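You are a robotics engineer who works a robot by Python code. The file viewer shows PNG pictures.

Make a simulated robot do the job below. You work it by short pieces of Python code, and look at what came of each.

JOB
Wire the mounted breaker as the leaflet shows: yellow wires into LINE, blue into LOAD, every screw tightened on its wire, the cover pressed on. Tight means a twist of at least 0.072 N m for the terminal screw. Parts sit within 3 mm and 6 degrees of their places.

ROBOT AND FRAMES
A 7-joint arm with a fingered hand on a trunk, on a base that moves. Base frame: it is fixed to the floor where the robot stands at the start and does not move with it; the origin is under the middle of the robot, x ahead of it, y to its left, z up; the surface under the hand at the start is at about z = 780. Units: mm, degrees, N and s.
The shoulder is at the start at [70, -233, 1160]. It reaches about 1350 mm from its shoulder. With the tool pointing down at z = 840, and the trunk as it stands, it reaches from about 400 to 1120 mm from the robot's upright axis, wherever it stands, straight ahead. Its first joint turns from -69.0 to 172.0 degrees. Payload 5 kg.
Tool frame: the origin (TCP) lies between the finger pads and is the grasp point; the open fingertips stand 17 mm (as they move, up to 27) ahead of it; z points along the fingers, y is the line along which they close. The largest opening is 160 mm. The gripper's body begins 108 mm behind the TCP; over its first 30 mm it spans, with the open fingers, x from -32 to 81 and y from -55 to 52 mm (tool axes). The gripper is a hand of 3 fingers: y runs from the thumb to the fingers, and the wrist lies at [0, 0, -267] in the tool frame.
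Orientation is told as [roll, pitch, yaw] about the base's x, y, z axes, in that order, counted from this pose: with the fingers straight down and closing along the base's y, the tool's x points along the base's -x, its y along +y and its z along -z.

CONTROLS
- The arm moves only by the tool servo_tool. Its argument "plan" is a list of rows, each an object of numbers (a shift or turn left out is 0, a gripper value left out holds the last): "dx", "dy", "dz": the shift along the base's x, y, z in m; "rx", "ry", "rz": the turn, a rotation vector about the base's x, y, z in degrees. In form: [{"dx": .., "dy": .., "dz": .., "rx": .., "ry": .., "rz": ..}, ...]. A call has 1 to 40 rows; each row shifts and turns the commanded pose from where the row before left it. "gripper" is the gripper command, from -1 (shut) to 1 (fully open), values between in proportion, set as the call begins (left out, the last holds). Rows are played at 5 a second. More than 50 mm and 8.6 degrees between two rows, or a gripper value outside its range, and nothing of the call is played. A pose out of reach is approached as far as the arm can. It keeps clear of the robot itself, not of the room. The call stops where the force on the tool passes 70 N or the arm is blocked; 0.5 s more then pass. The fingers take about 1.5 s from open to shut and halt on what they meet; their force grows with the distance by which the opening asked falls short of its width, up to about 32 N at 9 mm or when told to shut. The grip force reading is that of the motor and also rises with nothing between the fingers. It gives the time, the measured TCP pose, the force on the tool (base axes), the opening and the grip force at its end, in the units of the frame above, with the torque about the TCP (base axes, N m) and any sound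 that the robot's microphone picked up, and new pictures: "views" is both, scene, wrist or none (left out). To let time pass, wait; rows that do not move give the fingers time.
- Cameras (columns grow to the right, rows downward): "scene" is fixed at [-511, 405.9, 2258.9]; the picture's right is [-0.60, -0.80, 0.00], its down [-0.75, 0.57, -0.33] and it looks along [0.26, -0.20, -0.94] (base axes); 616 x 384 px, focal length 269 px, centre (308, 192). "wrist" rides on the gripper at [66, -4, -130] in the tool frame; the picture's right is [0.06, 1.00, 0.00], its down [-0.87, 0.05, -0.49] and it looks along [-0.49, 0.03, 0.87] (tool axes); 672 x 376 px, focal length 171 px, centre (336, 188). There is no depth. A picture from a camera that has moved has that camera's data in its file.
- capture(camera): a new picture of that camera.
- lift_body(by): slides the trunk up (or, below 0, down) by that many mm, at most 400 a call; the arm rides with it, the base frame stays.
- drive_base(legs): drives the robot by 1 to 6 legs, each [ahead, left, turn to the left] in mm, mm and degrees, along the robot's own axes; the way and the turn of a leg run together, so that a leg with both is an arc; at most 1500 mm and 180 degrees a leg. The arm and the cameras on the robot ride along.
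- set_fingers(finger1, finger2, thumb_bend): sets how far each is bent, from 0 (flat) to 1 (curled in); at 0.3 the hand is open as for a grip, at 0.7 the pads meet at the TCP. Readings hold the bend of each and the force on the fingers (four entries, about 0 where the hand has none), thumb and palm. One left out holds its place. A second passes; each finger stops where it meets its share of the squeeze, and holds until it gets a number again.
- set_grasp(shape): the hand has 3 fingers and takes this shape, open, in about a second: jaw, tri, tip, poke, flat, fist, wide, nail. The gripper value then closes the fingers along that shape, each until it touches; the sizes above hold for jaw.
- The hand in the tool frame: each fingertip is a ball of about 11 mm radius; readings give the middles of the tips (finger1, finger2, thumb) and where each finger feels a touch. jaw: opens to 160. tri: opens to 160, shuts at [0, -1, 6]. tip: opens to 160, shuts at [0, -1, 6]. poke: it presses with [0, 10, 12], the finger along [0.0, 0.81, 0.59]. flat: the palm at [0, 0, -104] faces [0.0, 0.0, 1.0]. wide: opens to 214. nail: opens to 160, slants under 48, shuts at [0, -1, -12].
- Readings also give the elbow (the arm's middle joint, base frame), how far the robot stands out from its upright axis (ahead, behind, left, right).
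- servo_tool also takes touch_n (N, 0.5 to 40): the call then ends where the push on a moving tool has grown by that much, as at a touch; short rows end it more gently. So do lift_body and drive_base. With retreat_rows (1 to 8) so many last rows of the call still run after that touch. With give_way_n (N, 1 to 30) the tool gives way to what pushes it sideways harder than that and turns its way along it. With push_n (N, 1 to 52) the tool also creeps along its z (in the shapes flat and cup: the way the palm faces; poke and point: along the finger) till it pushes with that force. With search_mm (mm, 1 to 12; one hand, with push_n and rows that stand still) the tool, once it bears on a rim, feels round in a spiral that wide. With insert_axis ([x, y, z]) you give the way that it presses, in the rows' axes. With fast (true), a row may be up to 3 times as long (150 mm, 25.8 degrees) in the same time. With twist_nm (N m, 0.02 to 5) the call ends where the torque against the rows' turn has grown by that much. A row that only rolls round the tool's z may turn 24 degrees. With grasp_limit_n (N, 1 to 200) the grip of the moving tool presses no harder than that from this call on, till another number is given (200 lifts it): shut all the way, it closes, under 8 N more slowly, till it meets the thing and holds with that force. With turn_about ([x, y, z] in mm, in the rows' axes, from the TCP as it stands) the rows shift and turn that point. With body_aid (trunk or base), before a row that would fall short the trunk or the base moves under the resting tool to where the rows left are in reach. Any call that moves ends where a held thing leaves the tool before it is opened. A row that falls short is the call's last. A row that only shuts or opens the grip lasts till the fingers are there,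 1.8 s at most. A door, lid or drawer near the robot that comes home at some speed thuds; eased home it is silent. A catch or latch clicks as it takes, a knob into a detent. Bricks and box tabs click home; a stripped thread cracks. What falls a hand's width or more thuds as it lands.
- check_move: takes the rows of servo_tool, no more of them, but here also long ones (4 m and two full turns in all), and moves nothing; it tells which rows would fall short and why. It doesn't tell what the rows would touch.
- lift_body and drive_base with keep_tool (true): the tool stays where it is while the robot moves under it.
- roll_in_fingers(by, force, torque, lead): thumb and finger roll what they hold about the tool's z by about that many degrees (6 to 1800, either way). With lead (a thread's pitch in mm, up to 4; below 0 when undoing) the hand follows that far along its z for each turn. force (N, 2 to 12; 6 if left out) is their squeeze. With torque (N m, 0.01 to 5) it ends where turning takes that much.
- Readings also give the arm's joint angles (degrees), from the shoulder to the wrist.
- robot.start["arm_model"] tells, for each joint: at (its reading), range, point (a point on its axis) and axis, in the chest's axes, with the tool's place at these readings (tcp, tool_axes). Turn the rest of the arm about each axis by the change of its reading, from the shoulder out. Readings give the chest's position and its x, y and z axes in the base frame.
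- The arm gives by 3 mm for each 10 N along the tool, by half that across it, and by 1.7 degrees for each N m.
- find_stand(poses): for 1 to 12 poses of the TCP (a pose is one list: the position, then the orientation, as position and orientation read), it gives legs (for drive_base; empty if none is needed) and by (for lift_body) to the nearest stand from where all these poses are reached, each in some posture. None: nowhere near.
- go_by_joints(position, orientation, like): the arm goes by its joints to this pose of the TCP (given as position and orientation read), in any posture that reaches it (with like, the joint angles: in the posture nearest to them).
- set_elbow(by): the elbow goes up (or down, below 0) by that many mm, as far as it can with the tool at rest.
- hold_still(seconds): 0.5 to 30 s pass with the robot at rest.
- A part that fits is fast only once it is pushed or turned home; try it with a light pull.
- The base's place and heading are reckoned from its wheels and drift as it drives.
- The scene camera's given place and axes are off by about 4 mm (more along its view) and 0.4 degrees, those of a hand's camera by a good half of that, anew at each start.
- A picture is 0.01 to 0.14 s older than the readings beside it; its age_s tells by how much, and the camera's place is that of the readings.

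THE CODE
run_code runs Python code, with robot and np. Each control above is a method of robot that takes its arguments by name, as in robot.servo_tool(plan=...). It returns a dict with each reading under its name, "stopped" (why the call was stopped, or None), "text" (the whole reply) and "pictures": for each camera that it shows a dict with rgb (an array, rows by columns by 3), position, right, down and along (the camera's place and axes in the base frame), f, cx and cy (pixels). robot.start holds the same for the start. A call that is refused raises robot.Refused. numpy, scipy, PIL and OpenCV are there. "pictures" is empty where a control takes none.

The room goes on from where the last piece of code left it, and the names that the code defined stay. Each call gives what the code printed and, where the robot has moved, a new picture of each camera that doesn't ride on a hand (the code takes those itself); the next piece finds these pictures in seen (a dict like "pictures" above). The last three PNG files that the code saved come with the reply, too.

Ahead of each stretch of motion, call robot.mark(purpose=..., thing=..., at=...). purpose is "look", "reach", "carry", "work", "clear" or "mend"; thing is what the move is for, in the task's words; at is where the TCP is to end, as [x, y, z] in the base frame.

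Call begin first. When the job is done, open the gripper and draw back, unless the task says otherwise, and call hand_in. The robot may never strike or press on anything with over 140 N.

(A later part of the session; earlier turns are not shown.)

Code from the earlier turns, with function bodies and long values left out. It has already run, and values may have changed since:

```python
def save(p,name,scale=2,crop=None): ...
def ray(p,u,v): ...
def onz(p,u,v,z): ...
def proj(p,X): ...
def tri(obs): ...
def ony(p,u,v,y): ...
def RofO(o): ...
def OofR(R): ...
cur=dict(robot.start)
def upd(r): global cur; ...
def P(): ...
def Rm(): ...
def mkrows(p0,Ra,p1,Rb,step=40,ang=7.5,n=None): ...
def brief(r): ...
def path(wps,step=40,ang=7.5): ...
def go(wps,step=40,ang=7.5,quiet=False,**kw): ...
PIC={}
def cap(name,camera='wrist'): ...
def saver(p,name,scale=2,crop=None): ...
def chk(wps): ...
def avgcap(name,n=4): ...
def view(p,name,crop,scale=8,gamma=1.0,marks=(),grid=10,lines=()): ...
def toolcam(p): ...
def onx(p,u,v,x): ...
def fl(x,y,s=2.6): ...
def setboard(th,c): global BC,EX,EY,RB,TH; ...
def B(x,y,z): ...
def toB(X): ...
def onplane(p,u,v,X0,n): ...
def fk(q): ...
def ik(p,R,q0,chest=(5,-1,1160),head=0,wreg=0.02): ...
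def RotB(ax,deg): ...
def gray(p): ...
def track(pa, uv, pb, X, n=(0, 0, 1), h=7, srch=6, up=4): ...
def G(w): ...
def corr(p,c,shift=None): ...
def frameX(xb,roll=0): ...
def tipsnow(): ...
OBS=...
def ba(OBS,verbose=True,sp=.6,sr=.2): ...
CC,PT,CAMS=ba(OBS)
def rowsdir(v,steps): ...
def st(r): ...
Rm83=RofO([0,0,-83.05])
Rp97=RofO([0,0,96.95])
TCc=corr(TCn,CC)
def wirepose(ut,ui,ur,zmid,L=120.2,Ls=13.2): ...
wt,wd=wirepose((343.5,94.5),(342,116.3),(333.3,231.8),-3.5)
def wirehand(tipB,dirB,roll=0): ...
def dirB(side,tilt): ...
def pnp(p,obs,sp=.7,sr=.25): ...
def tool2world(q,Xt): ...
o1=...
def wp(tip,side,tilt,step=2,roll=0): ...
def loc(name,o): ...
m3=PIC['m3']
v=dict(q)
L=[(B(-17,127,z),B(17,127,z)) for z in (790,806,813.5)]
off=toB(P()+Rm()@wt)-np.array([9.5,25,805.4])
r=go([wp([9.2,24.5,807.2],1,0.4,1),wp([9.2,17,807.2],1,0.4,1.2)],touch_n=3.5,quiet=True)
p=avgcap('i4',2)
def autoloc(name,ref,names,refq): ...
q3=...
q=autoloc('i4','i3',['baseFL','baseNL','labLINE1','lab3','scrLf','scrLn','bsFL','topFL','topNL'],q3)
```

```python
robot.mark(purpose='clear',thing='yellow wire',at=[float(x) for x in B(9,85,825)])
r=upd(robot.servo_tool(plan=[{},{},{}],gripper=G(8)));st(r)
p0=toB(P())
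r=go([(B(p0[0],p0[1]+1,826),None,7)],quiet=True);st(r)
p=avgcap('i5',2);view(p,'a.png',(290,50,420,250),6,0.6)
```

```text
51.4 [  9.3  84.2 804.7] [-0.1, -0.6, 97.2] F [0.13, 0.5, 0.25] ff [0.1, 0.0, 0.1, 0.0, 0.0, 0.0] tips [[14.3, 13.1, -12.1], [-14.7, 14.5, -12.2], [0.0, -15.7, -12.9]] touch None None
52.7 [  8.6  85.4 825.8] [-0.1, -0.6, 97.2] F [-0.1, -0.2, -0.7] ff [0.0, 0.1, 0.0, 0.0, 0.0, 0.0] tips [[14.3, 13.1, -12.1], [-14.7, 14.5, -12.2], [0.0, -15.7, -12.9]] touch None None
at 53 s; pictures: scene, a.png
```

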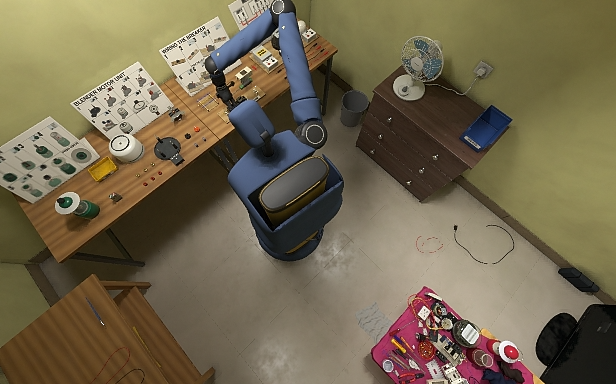

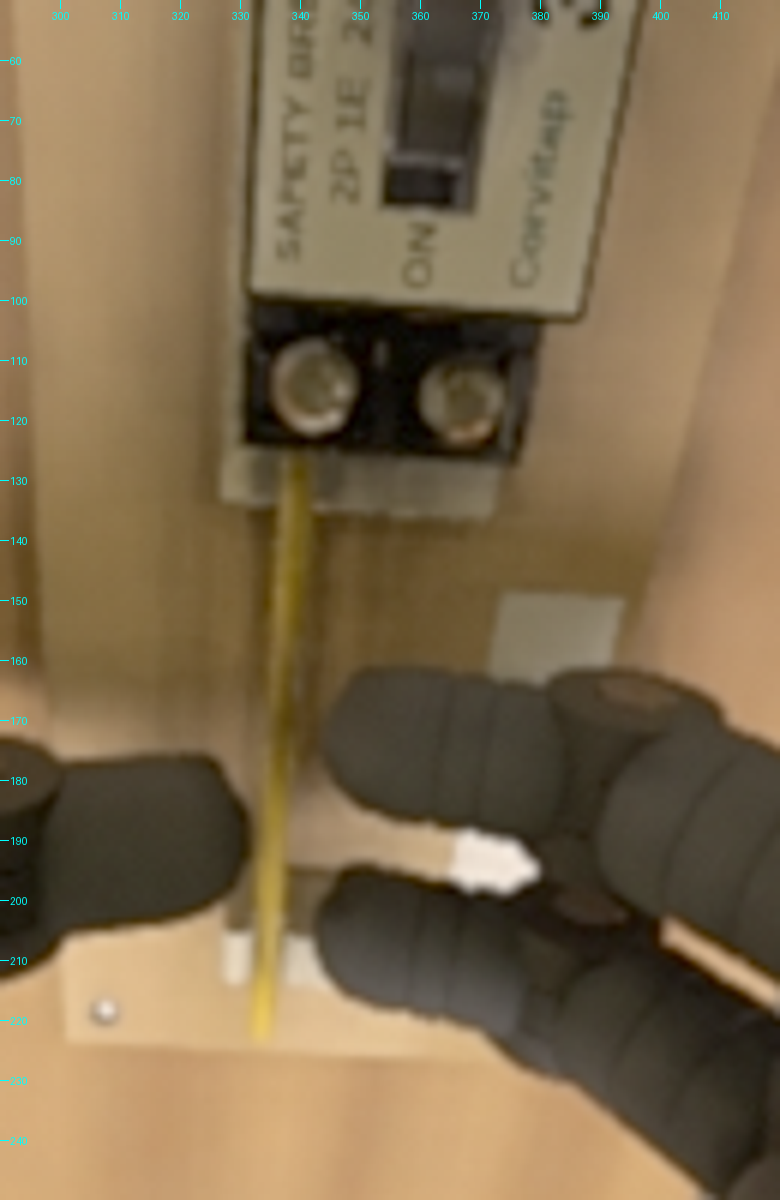

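```python
print(toB(onz(corr(PIC['i5'],CC),333.4,223,807.6)))
robot.mark(purpose='reach',thing='second yellow wire',at=[float(x) for x in B(176,160,792.5)])
r=go([(B(40,105,836),RofO([0,0,64])),(B(160,155,828),RofO([0,0,-58])),(B(176,160,812),Rm83)],ang=8.3,quiet=True);st(r)
p=avgcap('g1',2);view(p,'a.png',(280,80,410,240),8,0.7)
```

```text
[  9.1 145.4 807.6]
58.1 [176.3 160.1 811.2] [-0.3, 0.2, -82.8] F [-0.4, 1.2, -0.6] ff [0.0, 0.0, 0.0, 0.0, 0.1, 0.0] tips [[14.3, 13.1, -12.1], [-14.7, 14.5, -12.2], [0.0, -15.7, -12.9]] touch None None
at 58 s; pictures: scene, a.png
```

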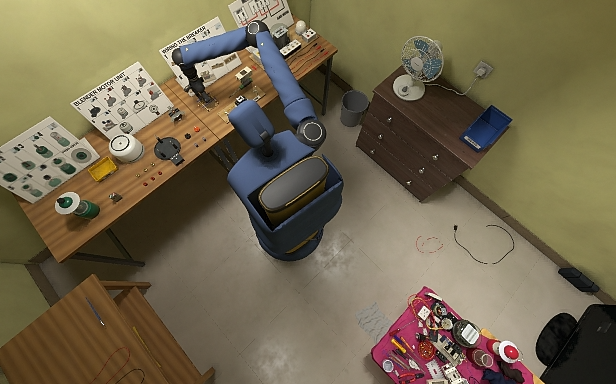

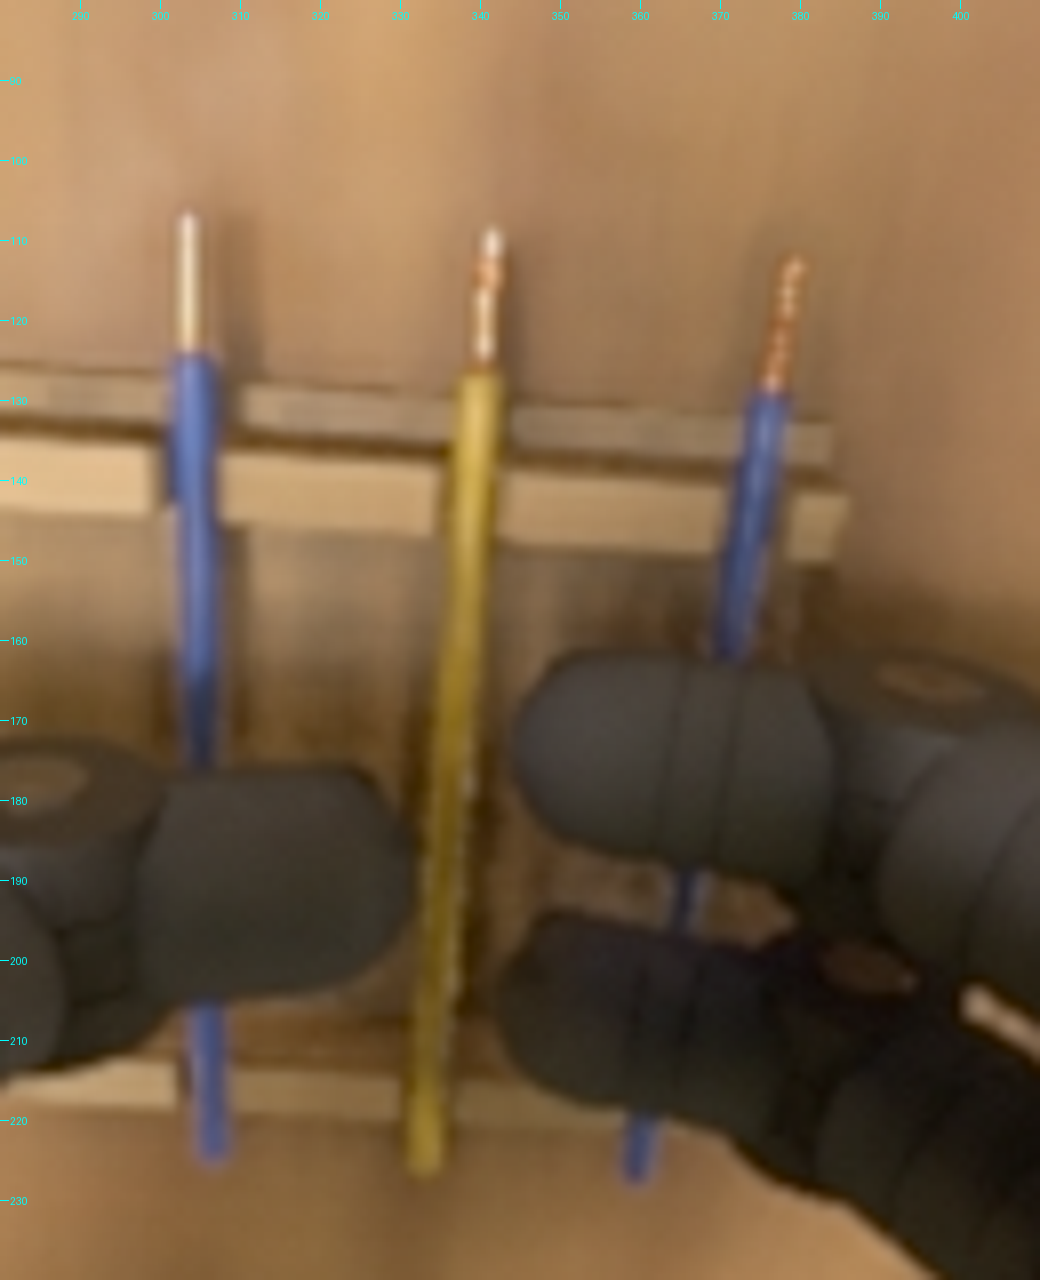

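```python
def rackwire(ut,ur,L=120.2):
    g=Rm().T@np.array([0,0,-1.])
    (o,dt),(_,dr)=ray(TCc,*ut),ray(TCc,*ur)
    a=dt/(dt@g);b=dr/(dr@g);h=L/np.linalg.norm(a-b);return o+h*a,o+h*b
a,b=rackwire((341.6,108.5),(333,226.6));print(a,b,toB(P()+Rm()@a),toB(P()+Rm()@b))
for ut,ur in [((303.5,106.5),(306.6,225)),((379.5,111.7),(359.3,227.8))]:
    a1,b1=rackwire(ut,ur);print(a1,b1,toB(P()+Rm()@a1))
```

```text
[56.7 -1.3 15.5] [-63.5  -1.5  15.1] [174.7 216.8 795.9] [175.   96.6 795.9]
[ 56.1 -30.9  16.6] [-64.1 -31.1  16.2] [145.  216.1 794.9]
[56.2 28.7 16. ] [-64.   28.2  15.6] [204.7 216.4 795.2]
at 58 s; pictures: none, as the robot has not moved
```

```python
r=upd(robot.servo_tool(plan=rowsdir([0,0,-1],[5,5,4,2.5,1.5,1.4]),touch_n=2.5));st(r)
p=avgcap('g2',1);view(p,'a.png',(280,80,410,250),7,0.7)
if r['stopped'] is None:
    r=upd(robot.servo_tool(plan=[{},{},{},{}],gripper=-1,grasp_limit_n=5));st(r)
    p=avgcap('g3',2);view(p,'b.png',(280,80,410,250),7,0.7)
```

```text
60.1 [174.7 159.6 793. ] [-0.2, 0.2, -82.7] F [-0.1, 0.3, 0.8] ff [0.1, 0.7, 0.1, 0.1, 0.5, 0.1] tips [[14.3, 13.1, -12.1], [-14.7, 14.5, -12.2], [0.0, -15.7, -12.9]] touch [None, [-14.5, 29.3, -5.4], [0.2, -28.9, -4.6]] stopped in row 6: the force on the tool changed by as much as was asked; the commanded pose now lies on the row's line, as far along as the tool got
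at 60 s; pictures: scene, a.png
```

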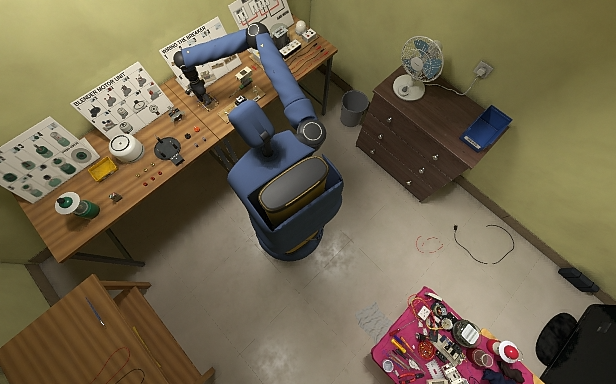

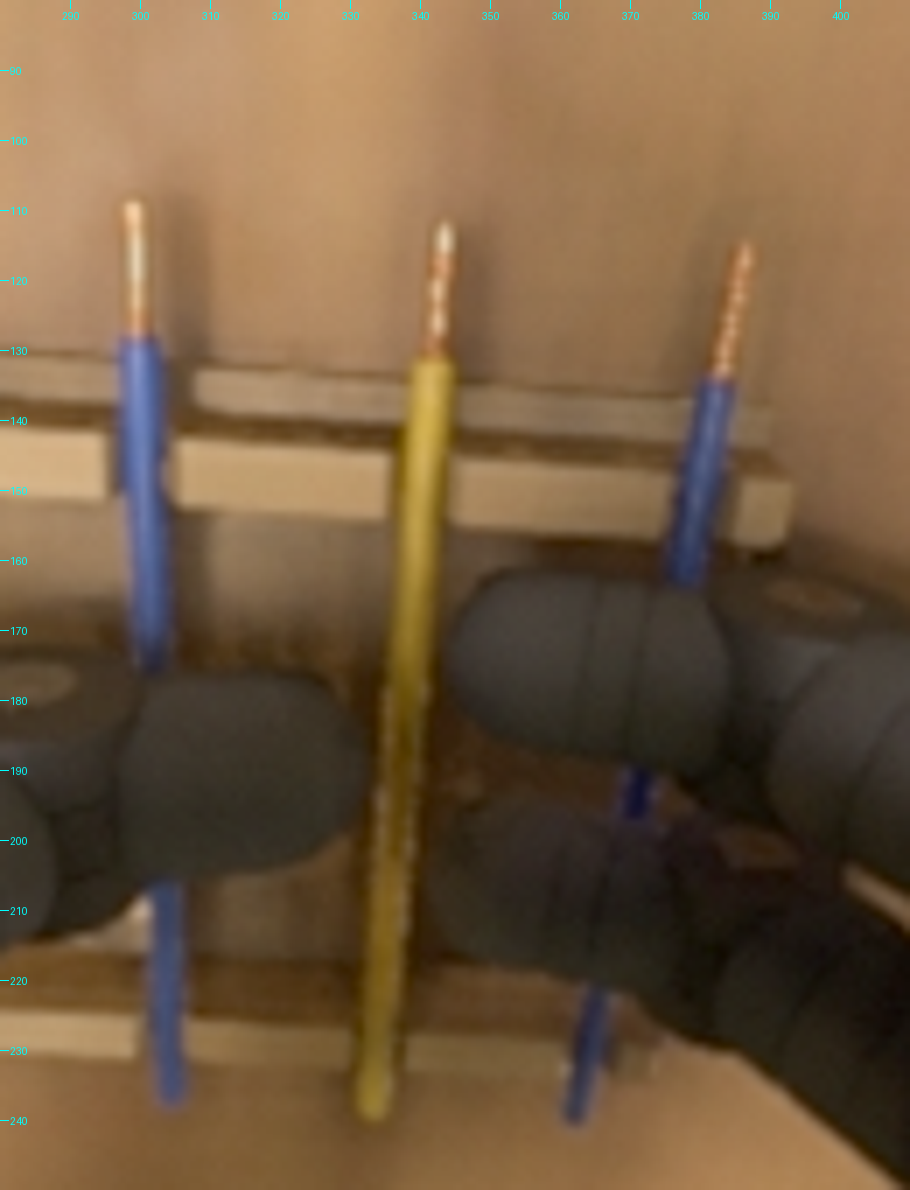

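```python
r=upd(robot.servo_tool(plan=[{},{},dict(dz=-0.0005),dict(dz=-0.0006)],gripper=G(2)));st(r)
r=upd(robot.servo_tool(plan=[{},{},{}],gripper=-1,grasp_limit_n=5));st(r)
p=avgcap('g3',2);view(p,'b.png',(280,80,410,250),7,0.7)
```

```text
61.3 [175.5 158.7 792.4] [-0.3, 0.2, -82.7] F [0.2, 0.2, -0.4] ff [1.5, 2.1, 0.0, 0.1, 3.4, 0.0] tips [[15.8, 9.2, -12.1], [-14.3, 9.0, -12.0], [-0.1, -10.3, -12.7]] touch [[17.1, 2.0, -3.3], [-15.4, 5.3, -5.0], [-2.5, -1.5, -4.2]] None
62.1 [175.6 158.6 792.3] [-0.2, 0.2, -82.7] F [0.02, 0.09, 0.35] ff [1.6, 2.5, 0.0, 0.0, 3.5, 0.0] tips [[15.8, 9.2, -12.1], [-14.3, 9.0, -12.0], [-0.1, -10.3, -12.7]] touch [[18.6, 2.3, -2.9], [-14.6, 8.3, -5.5], [-3.0, -1.3, -4.3]] None
at 62 s; pictures: scene, b.png
```

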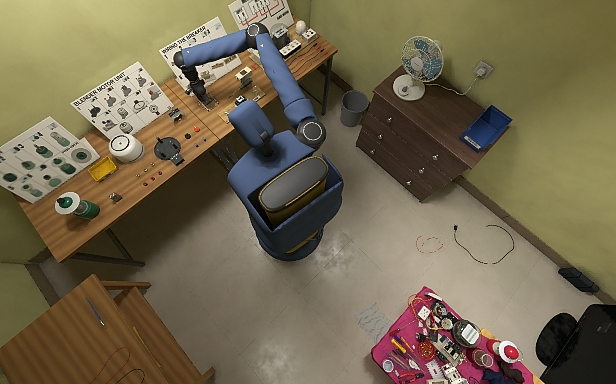

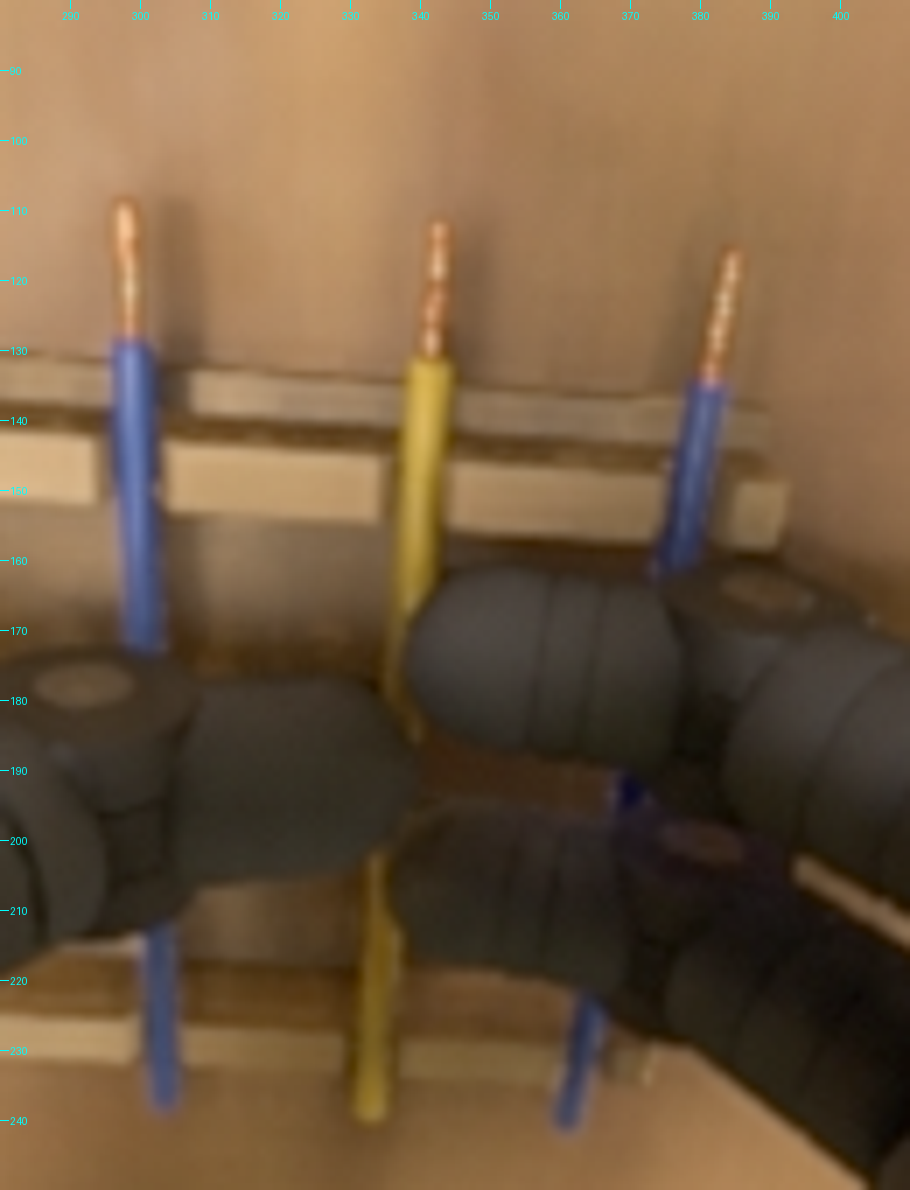

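```python
robot.mark(purpose='carry',thing='second yellow wire',at=[float(x) for x in B(-9,81,804)])
p0=toB(P())
r=go([(B(p0[0],p0[1],806),None,7)],quiet=True);st(r)
p=avgcap('g4',2);view(p,'a.png',(310,95,380,250),8,0.7)
```

```text
62.9 [175.4 158.9 805.3] [-0.2, 0.3, -82.7] F [0.1, 0.2, -0.2] ff [1.5, 1.9, 0.0, 0.1, 3.6, 0.1] tips [[15.8, 9.2, -12.1], [-14.3, 9.0, -12.0], [-0.1, -10.3, -12.7]] touch [[15.7, 0.8, -4.4], [-15.8, 1.1, -3.3], [-1.9, -2.2, -3.8]] None
at 63 s; pictures: scene, a.png
```

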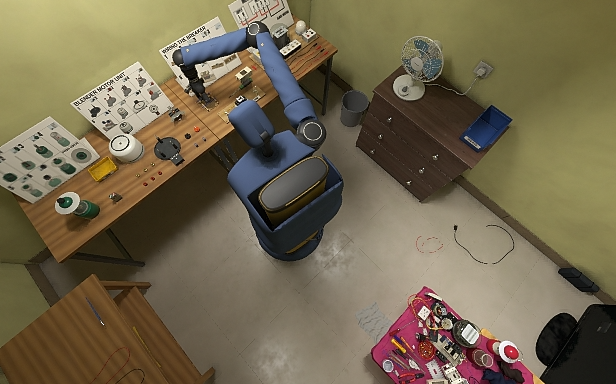

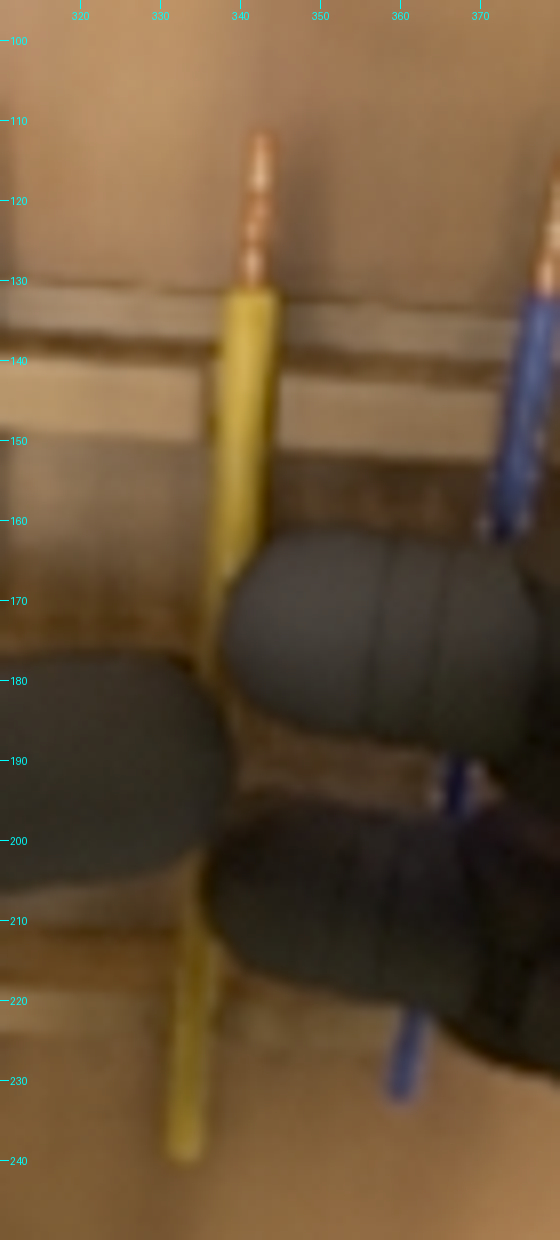

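```python
wt,wd=wirepose((342.7,111.2),(341.5,131.2),(333,240),-3.5)
pa,Ra=wirehand([-9,54,820],dirB(1,9),13);pb,Rb=wirehand([-8.7,44,807.5],dirB(1,10),13)
print(toB(pa),toB(pb),OofR(Rb))
r=go([(B(165,157,830),RofO([0,0,-68])),(B(50,125,838),RofO([0,0,50])),(pa,Ra),(pb,Rb,5)],ang=8,quiet=True);st(r)
p=avgcap('j1',2);q=corr(p,CC)
view(p,'a.png',(270,40,400,150),10,0.6,marks=[proj(q,PT[k]) for k in('baseFL','baseNL','labLINE1','lab3','scrLf','scrLn')])
view(p,'b.png',(280,80,410,250),6,0.6)
```

```text
tip [56.3 -1.  -2.7] rear [-63.9  -1.2  -4.5] res [ 0.  -0.  -0.1]
[ -9.3 110.2 825.2] [ -9.  100.1 813.7] [-13.   -9.1  96.8]
68.7 [ -9.1 103.3 812.9] [-12.8, -9.3, 96.7] F [-0.5, 0.1, -0.2] ff [1.6, 2.1, 0.0, 0.0, 4.0, 0.0] tips [[15.8, 9.2, -12.1], [-14.3, 9.0, -12.0], [-0.1, -10.3, -12.7]] touch [[15.3, 1.1, -4.4], [-16.2, 1.1, -4.2], [-2.0, -1.8, -4.1]] None
at 69 s; pictures: scene, a.png, b.png
```

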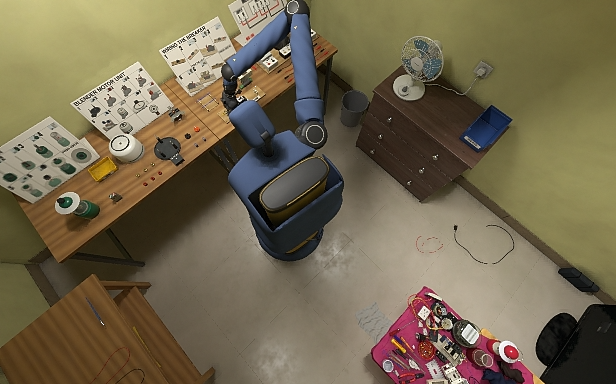

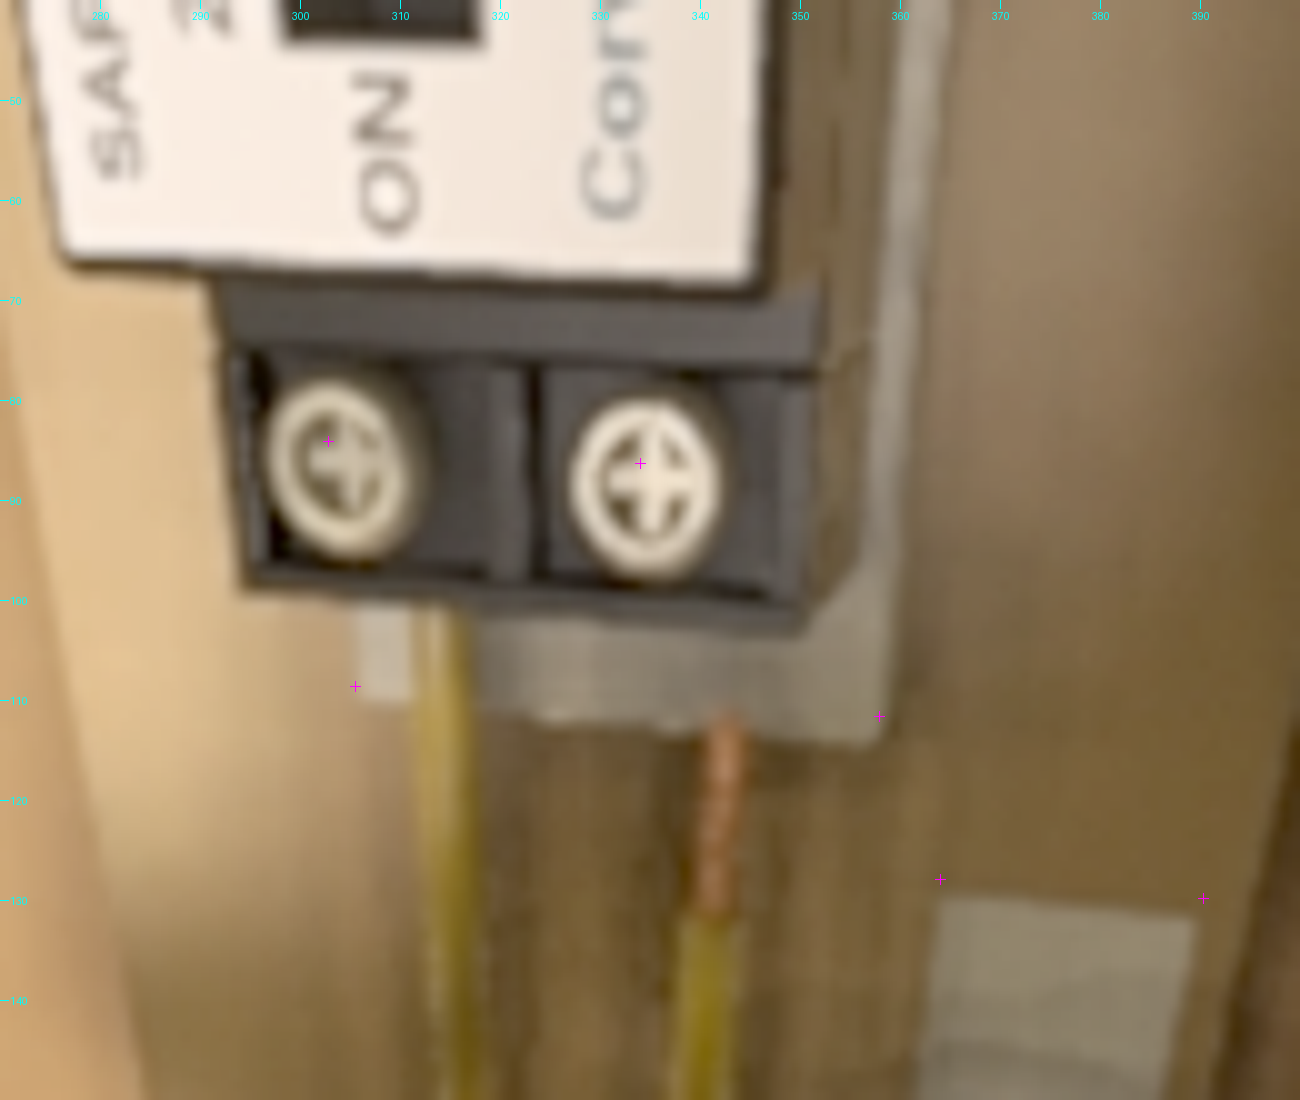

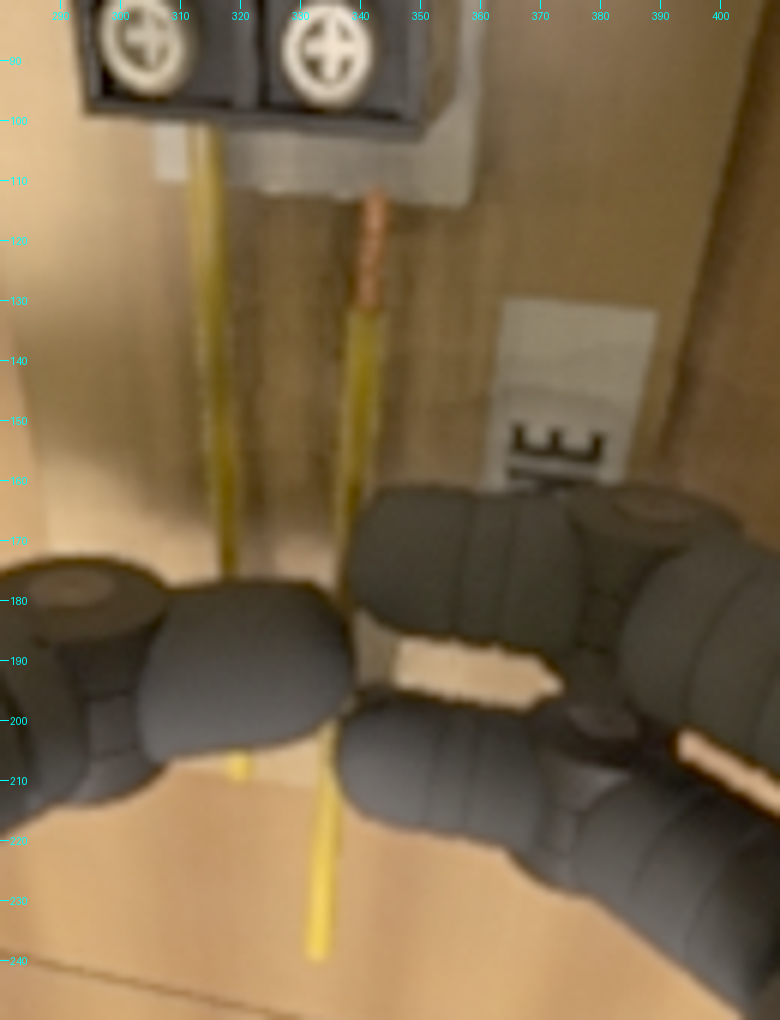

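```python
o,d=ray(TCc,342.7,111.2);wt=o+d*(-3.4-o[2])/d[2];o,d=ray(TCc,333,240);wr=o+d*(-3.9-o[2])/d[2];wd=(wt-wr)/np.linalg.norm(wt-wr);print(wt,wr)
q=loc('j1',[('baseFL',(305.8,110)),('baseNL',(358,114.5)),('labLINE1',(363.8,129.5)),('lab3',(389.6,131.7)),('scrLf',(303.8,86.4)),('scrLn',(334.6,88.5))])
print('w1',toB(onz(q,314.2,105,807.3)),toB(onz(q,317.8,170,807.5)))
OBS+=[('j1','baseFL',305.8,110),('j1','baseNL',358,114.5),('j1','labLINE1',363.8,129.5),('j1','lab3',389.6,131.7),('j1','scrLf',303.8,86.4),('j1','scrLn',334.6,88.5)]+[('i1',k,*uv) for k,uv in o1]
off=toB(P()+Rm()@wt)-toB(tool2world(q,wt));print(off)
r=go([wp([-8.7,36,807.2],1,8,2.5,13),wp([-8.7,28,807.2],1,2,2.0,13),wp([-8.7,26.5,807.2],1,0.6,1.0,13),wp([-8.7,23,807.2],1,0.6,1.0,13)],touch_n=2.5,quiet=True);st(r)
print('tip',toB(P()+Rm()@wt)-off)
p=avgcap('j2',2);view(p,'a.png',(280,50,420,260),6,0.6)
```

```text
[56.4 -1.1 -3.4] [-64.5  -1.2  -3.9]
shift [ 0.35 -0.71  0.43 -0.28 -0.01  0.22] res [ 0.12  0.24 -0.05 -0.99  0.1   0.06  0.34 -0.03 -0.29 -0.09 -0.13  0.16]
j1 tip [-10.8  44.9 808.6] s98 [-10.6 141.6 824.5] tcp [-11.  101.2 814. ] read [ -9.1 103.3 812.9]
w1 [  9.9  42.8 807.3] [  9.5  96.  807.5]
[ 1.8  2.1 -1.3]
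71.6 [ -8.5  84.5 804.8] [-13.0, -1.0, 96.9] F [-0.4, 0.6, 1.3] ff [2.0, 3.0, 0.1, 0.1, 5.9, 0.0] tips [[15.8, 9.2, -12.1], [-14.3, 9.0, -12.0], [-0.1, -10.3, -12.7]] touch [[12.5, 0.9, -3.8], [-20.5, 1.7, -2.7], [-1.0, -1.8, -5.1]] stopped in row 12: the force on the tool changed by as much as was asked; the commanded pose now lies on the row's line, as far along as the tool got
tip [-10.1  25.9 808.7]
at 72 s; pictures: scene, a.png
```

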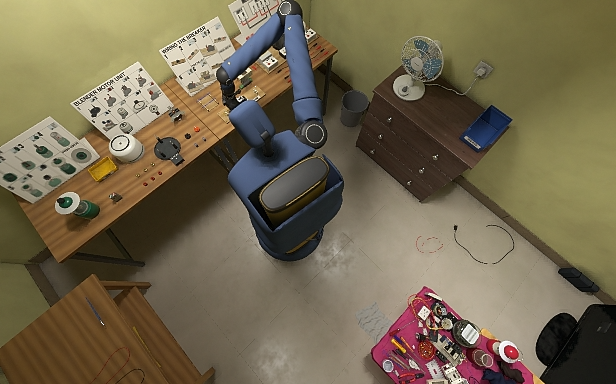

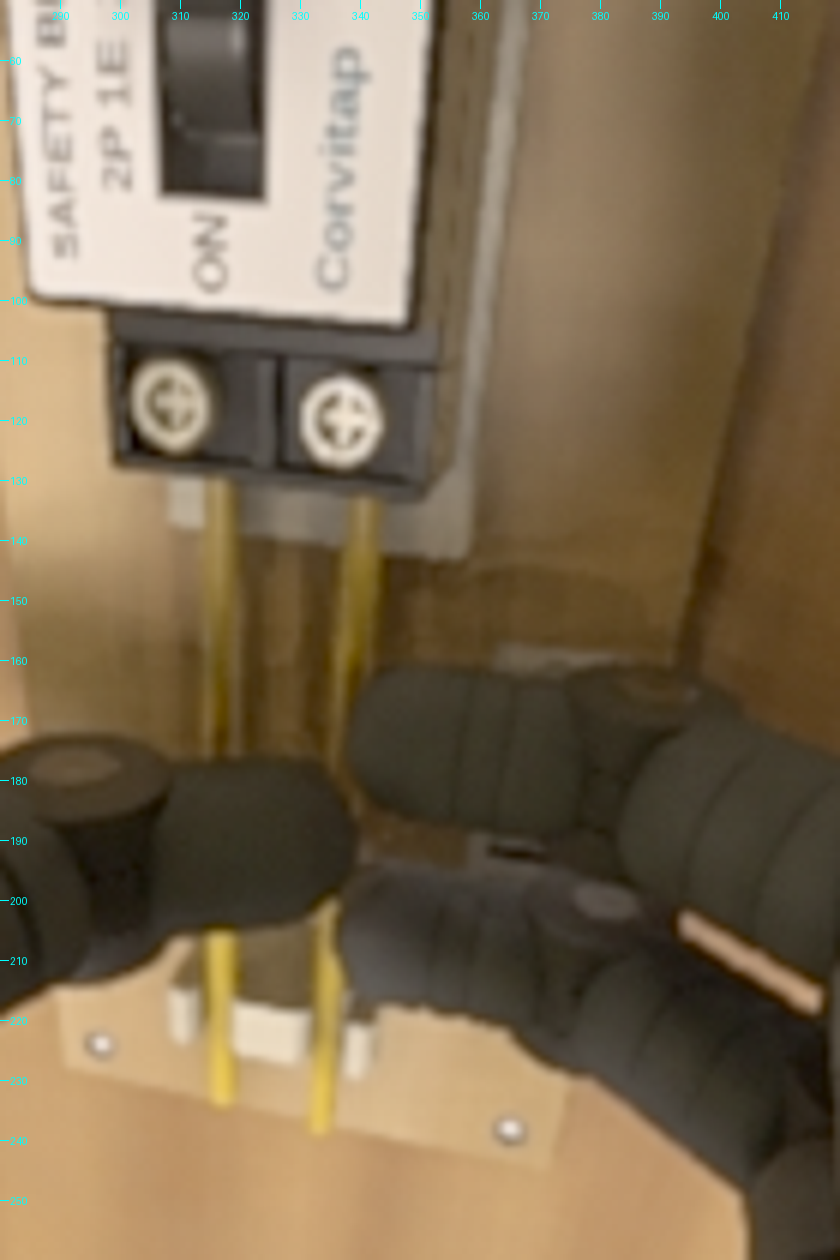

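```python
q=loc('j2',[('baseFL',(308,137.8)),('baseNL',(358,143.3)),('labLINE1',(362.3,157.2)),('scrLf',(308.3,117.3)),('scrLn',(336.7,120.3)),('bsFL',(296.8,224)),('bsNL',(365,238))])
print('ends',toB(onz(q,317,234.3,807.6)),toB(onz(q,333,239.3,807.6)))
view(PIC['j2'],'a.png',(295,200,375,250),16,0.9)
```

```text
shift [ 1.25  0.05  0.85  0.05 -0.06  0.2 ] res [ 0.24 -0.07 -0.61 -0.85  0.43 -0.13 -0.36  0.07 -0.05  0.25  0.01 -0.04
  0.12  0.66]
j2 tip [ -8.5  26.1 806.3] s98 [ -8.5 124.1 808.8] tcp [ -8.8  82.6 804. ] read [ -8.5  84.5 804.8]
ends [  9.2 145.7 807.6] [ -8.2 147.9 807.6]
at 72 s; pictures: a.png
```

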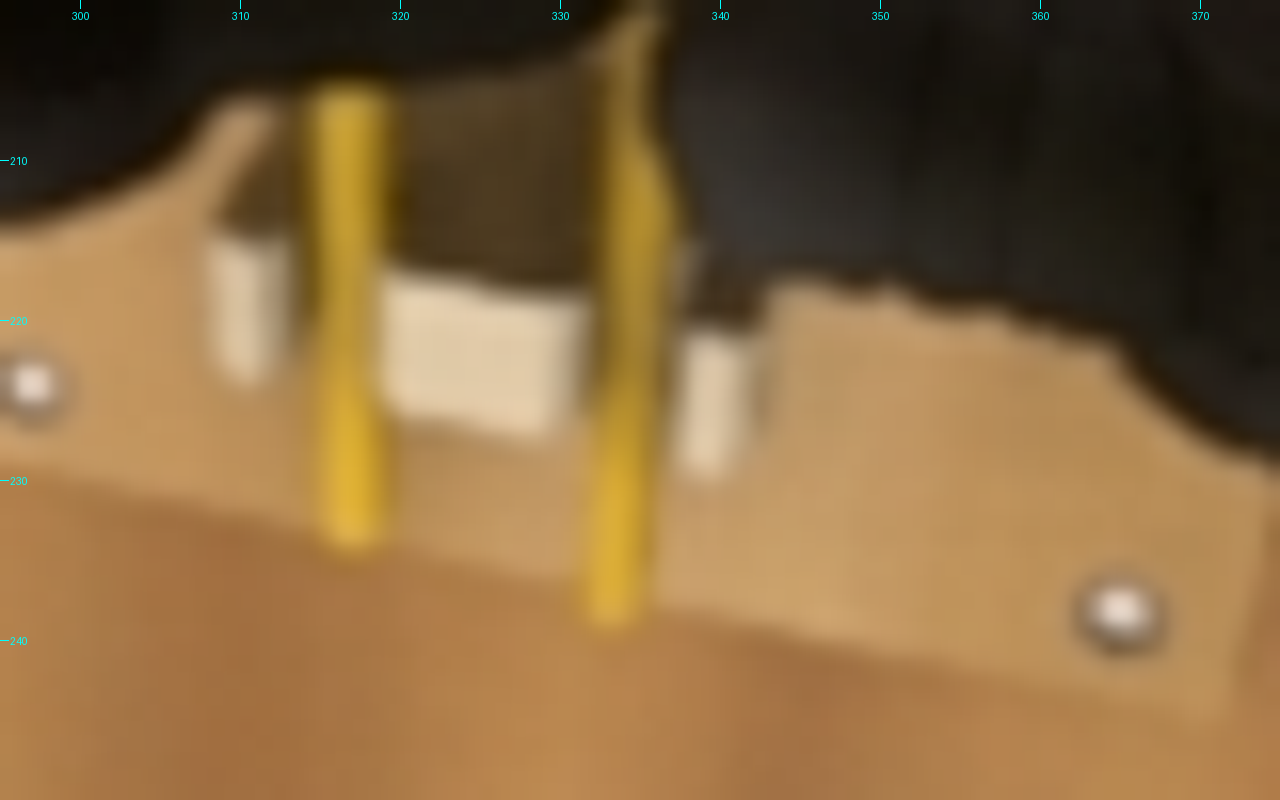

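```python
v=-EY+np.array([0,0,0.1])
r=upd(robot.servo_tool(plan=rowsdir(v,[1.2,1.2,1.1]),touch_n=5));st(r)
p=avgcap('j3',2)
q2=q
q=autoloc('j3','j2',['baseFL','baseNL','scrLf','scrLn','bsFL','bsNL','topFL','topNL','sadLm'],q2)
view(p,'a.png',(295,200,375,250),16,0.9,marks=[proj(q,B(9,145.5,807.6)),proj(q,B(-8.5,145.5,807.6))])
```

```text
72.7 [ -9.9  81.7 804.1] [-13.0, -1.0, 96.9] F [-0.4, 1.9, 0.3] ff [1.3, 2.1, 0.0, 0.0, 5.1, 0.0] tips [[15.8, 9.2, -12.1], [-14.3, 9.0, -12.0], [-0.1, -10.3, -12.7]] touch [[12.2, 1.4, -3.1], [-17.7, 2.2, -2.0], [-1.2, -2.6, -4.6]] None
9 features
shift [ 2.01  0.5  -0.78 -0.03 -0.08  0.18] res [ 0.06  0.1  -0.21  0.31  0.02 -0.04 -0.1   0.09  0.1  -0.03  0.05 -0.18
  0.2  -0.08 -0.34 -0.09  0.16 -0.04]
j3 tip [ -8.8  24.  807.2] s98 [ -8.8 122.  809.5] tcp [ -9.1  80.5 804.7] read [ -9.9  81.7 804.1]
at 73 s; pictures: scene, a.png
```

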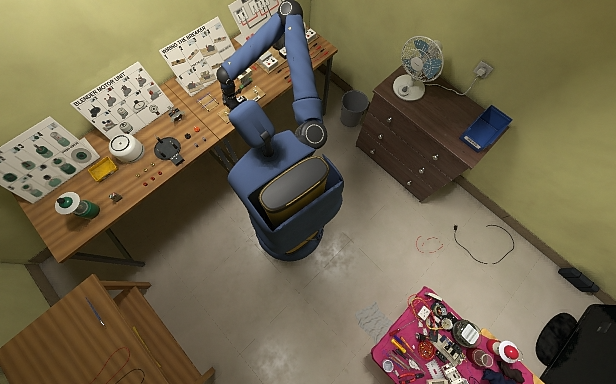

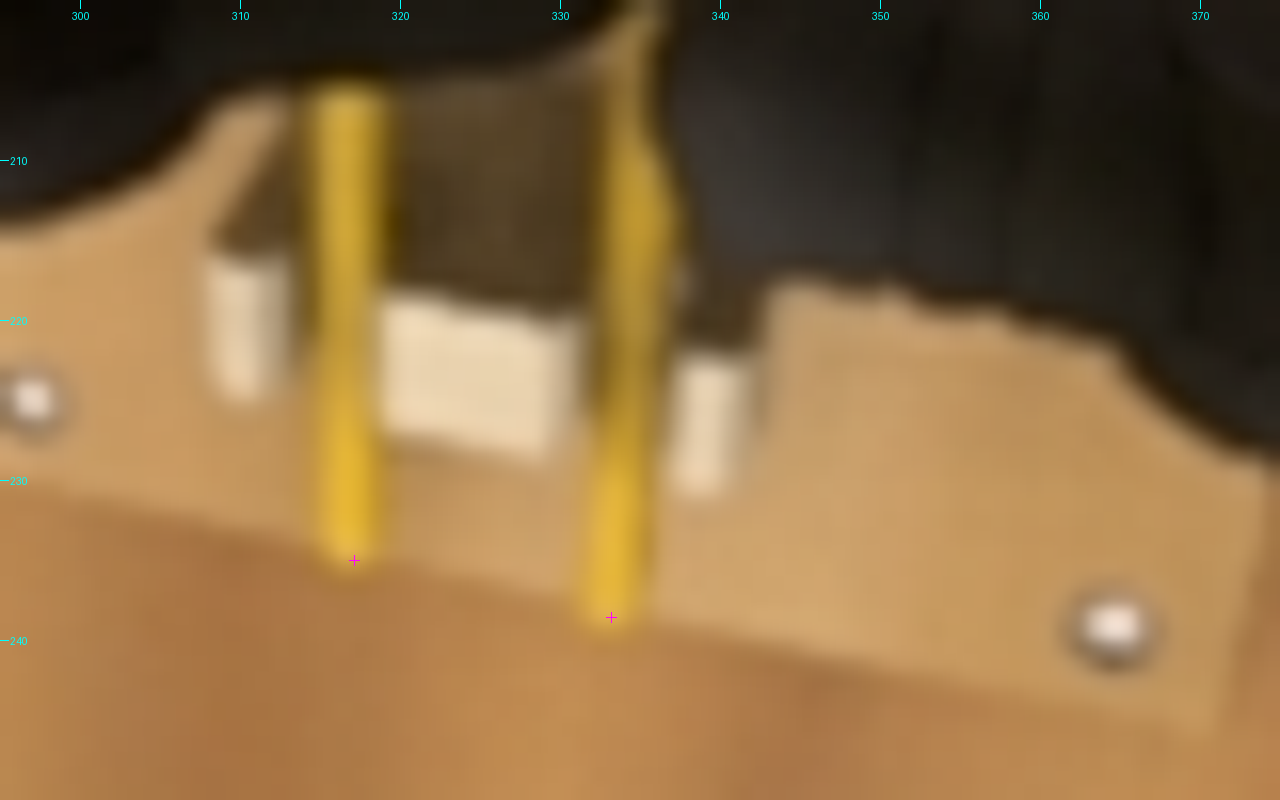

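```python
robot.mark(purpose='clear',thing='second yellow wire',at=[float(x) for x in B(-13,82,826)])
r=upd(robot.servo_tool(plan=[{},{},{}],gripper=G(7)));st(r)
p0=P();zt=Rm()[:,2]
r=go([(p0-22*zt,None,7)],quiet=True);st(r)
p=avgcap('j4',2);view(p,'a.png',(280,50,420,260),6,0.6)
```

```text
74.1 [ -9.8  81.2 803.6] [-13.0, -1.2, 96.8] F [0.17, 0.71, 0.53] ff [0.0, 0.0, 0.0, 0.0, 0.1, 0.0] tips [[15.6, 14.5, -11.6], [-14.7, 14.5, -12.3], [0.3, -14.7, -13.0]] touch None None
75.4 [-13.9  80.9 826.8] [-13.0, -1.2, 96.8] F [-0.7, -0.1, 0.5] ff [0.1, 0.1, 0.1, 0.1, 0.0, 0.0] tips [[15.6, 14.5, -11.6], [-14.7, 14.5, -12.3], [0.2, -17.0, -13.8]] touch None None
at 75 s; pictures: scene, a.png
```

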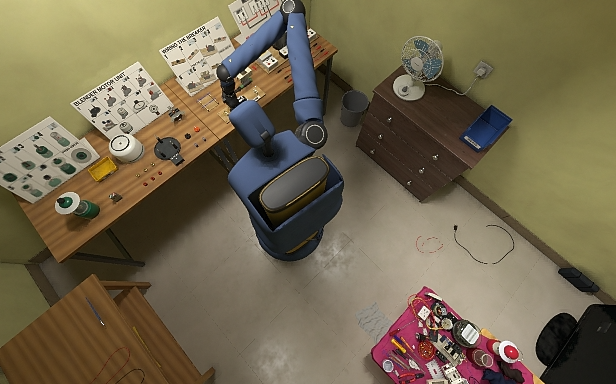

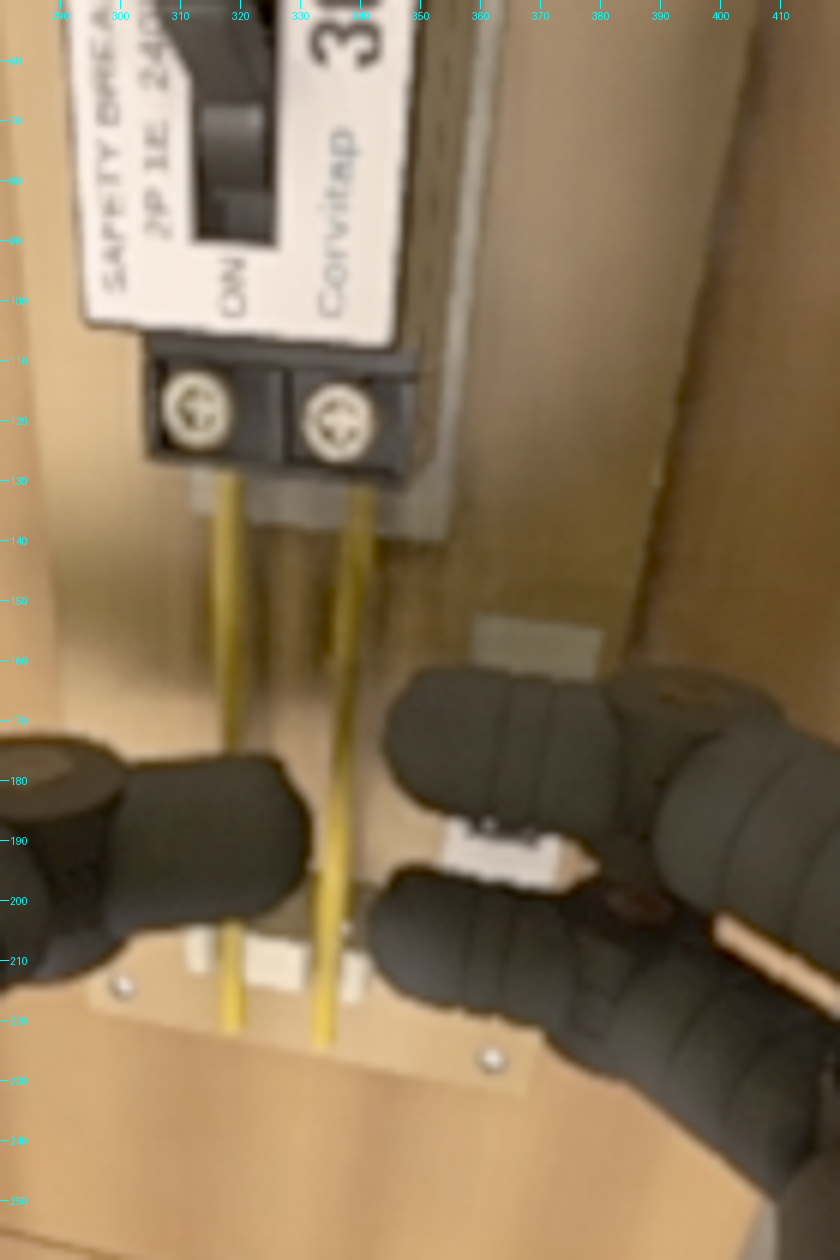

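```python
assert max(cur['finger forces'])<0.5
robot.mark(purpose='reach',thing='screwdriver',at=[float(x) for x in B(98,-38,797)])
r=go([(B(10,78,856),None,25),(B(98,-38,872),Rp97)],quiet=True);st(r)
r=upd(robot.set_grasp(shape='jaw'))
p=avgcap('s1',3);saver(p,'a.png',2.6);view(p,'b.png',(220,0,420,240),6,0.7)
```

```text
77.1 [ 98.2 -36.9 872.4] [-0.2, 0.1, 97.0] F [-0.9, 0.0, -0.2] ff [0.0, 0.0, 0.1, 0.0, 0.0, 0.0] tips [[15.6, 14.5, -11.6], [-14.7, 14.5, -12.3], [0.2, -17.0, -13.8]] touch None None
at 78 s; pictures: scene, a.png, b.png
```

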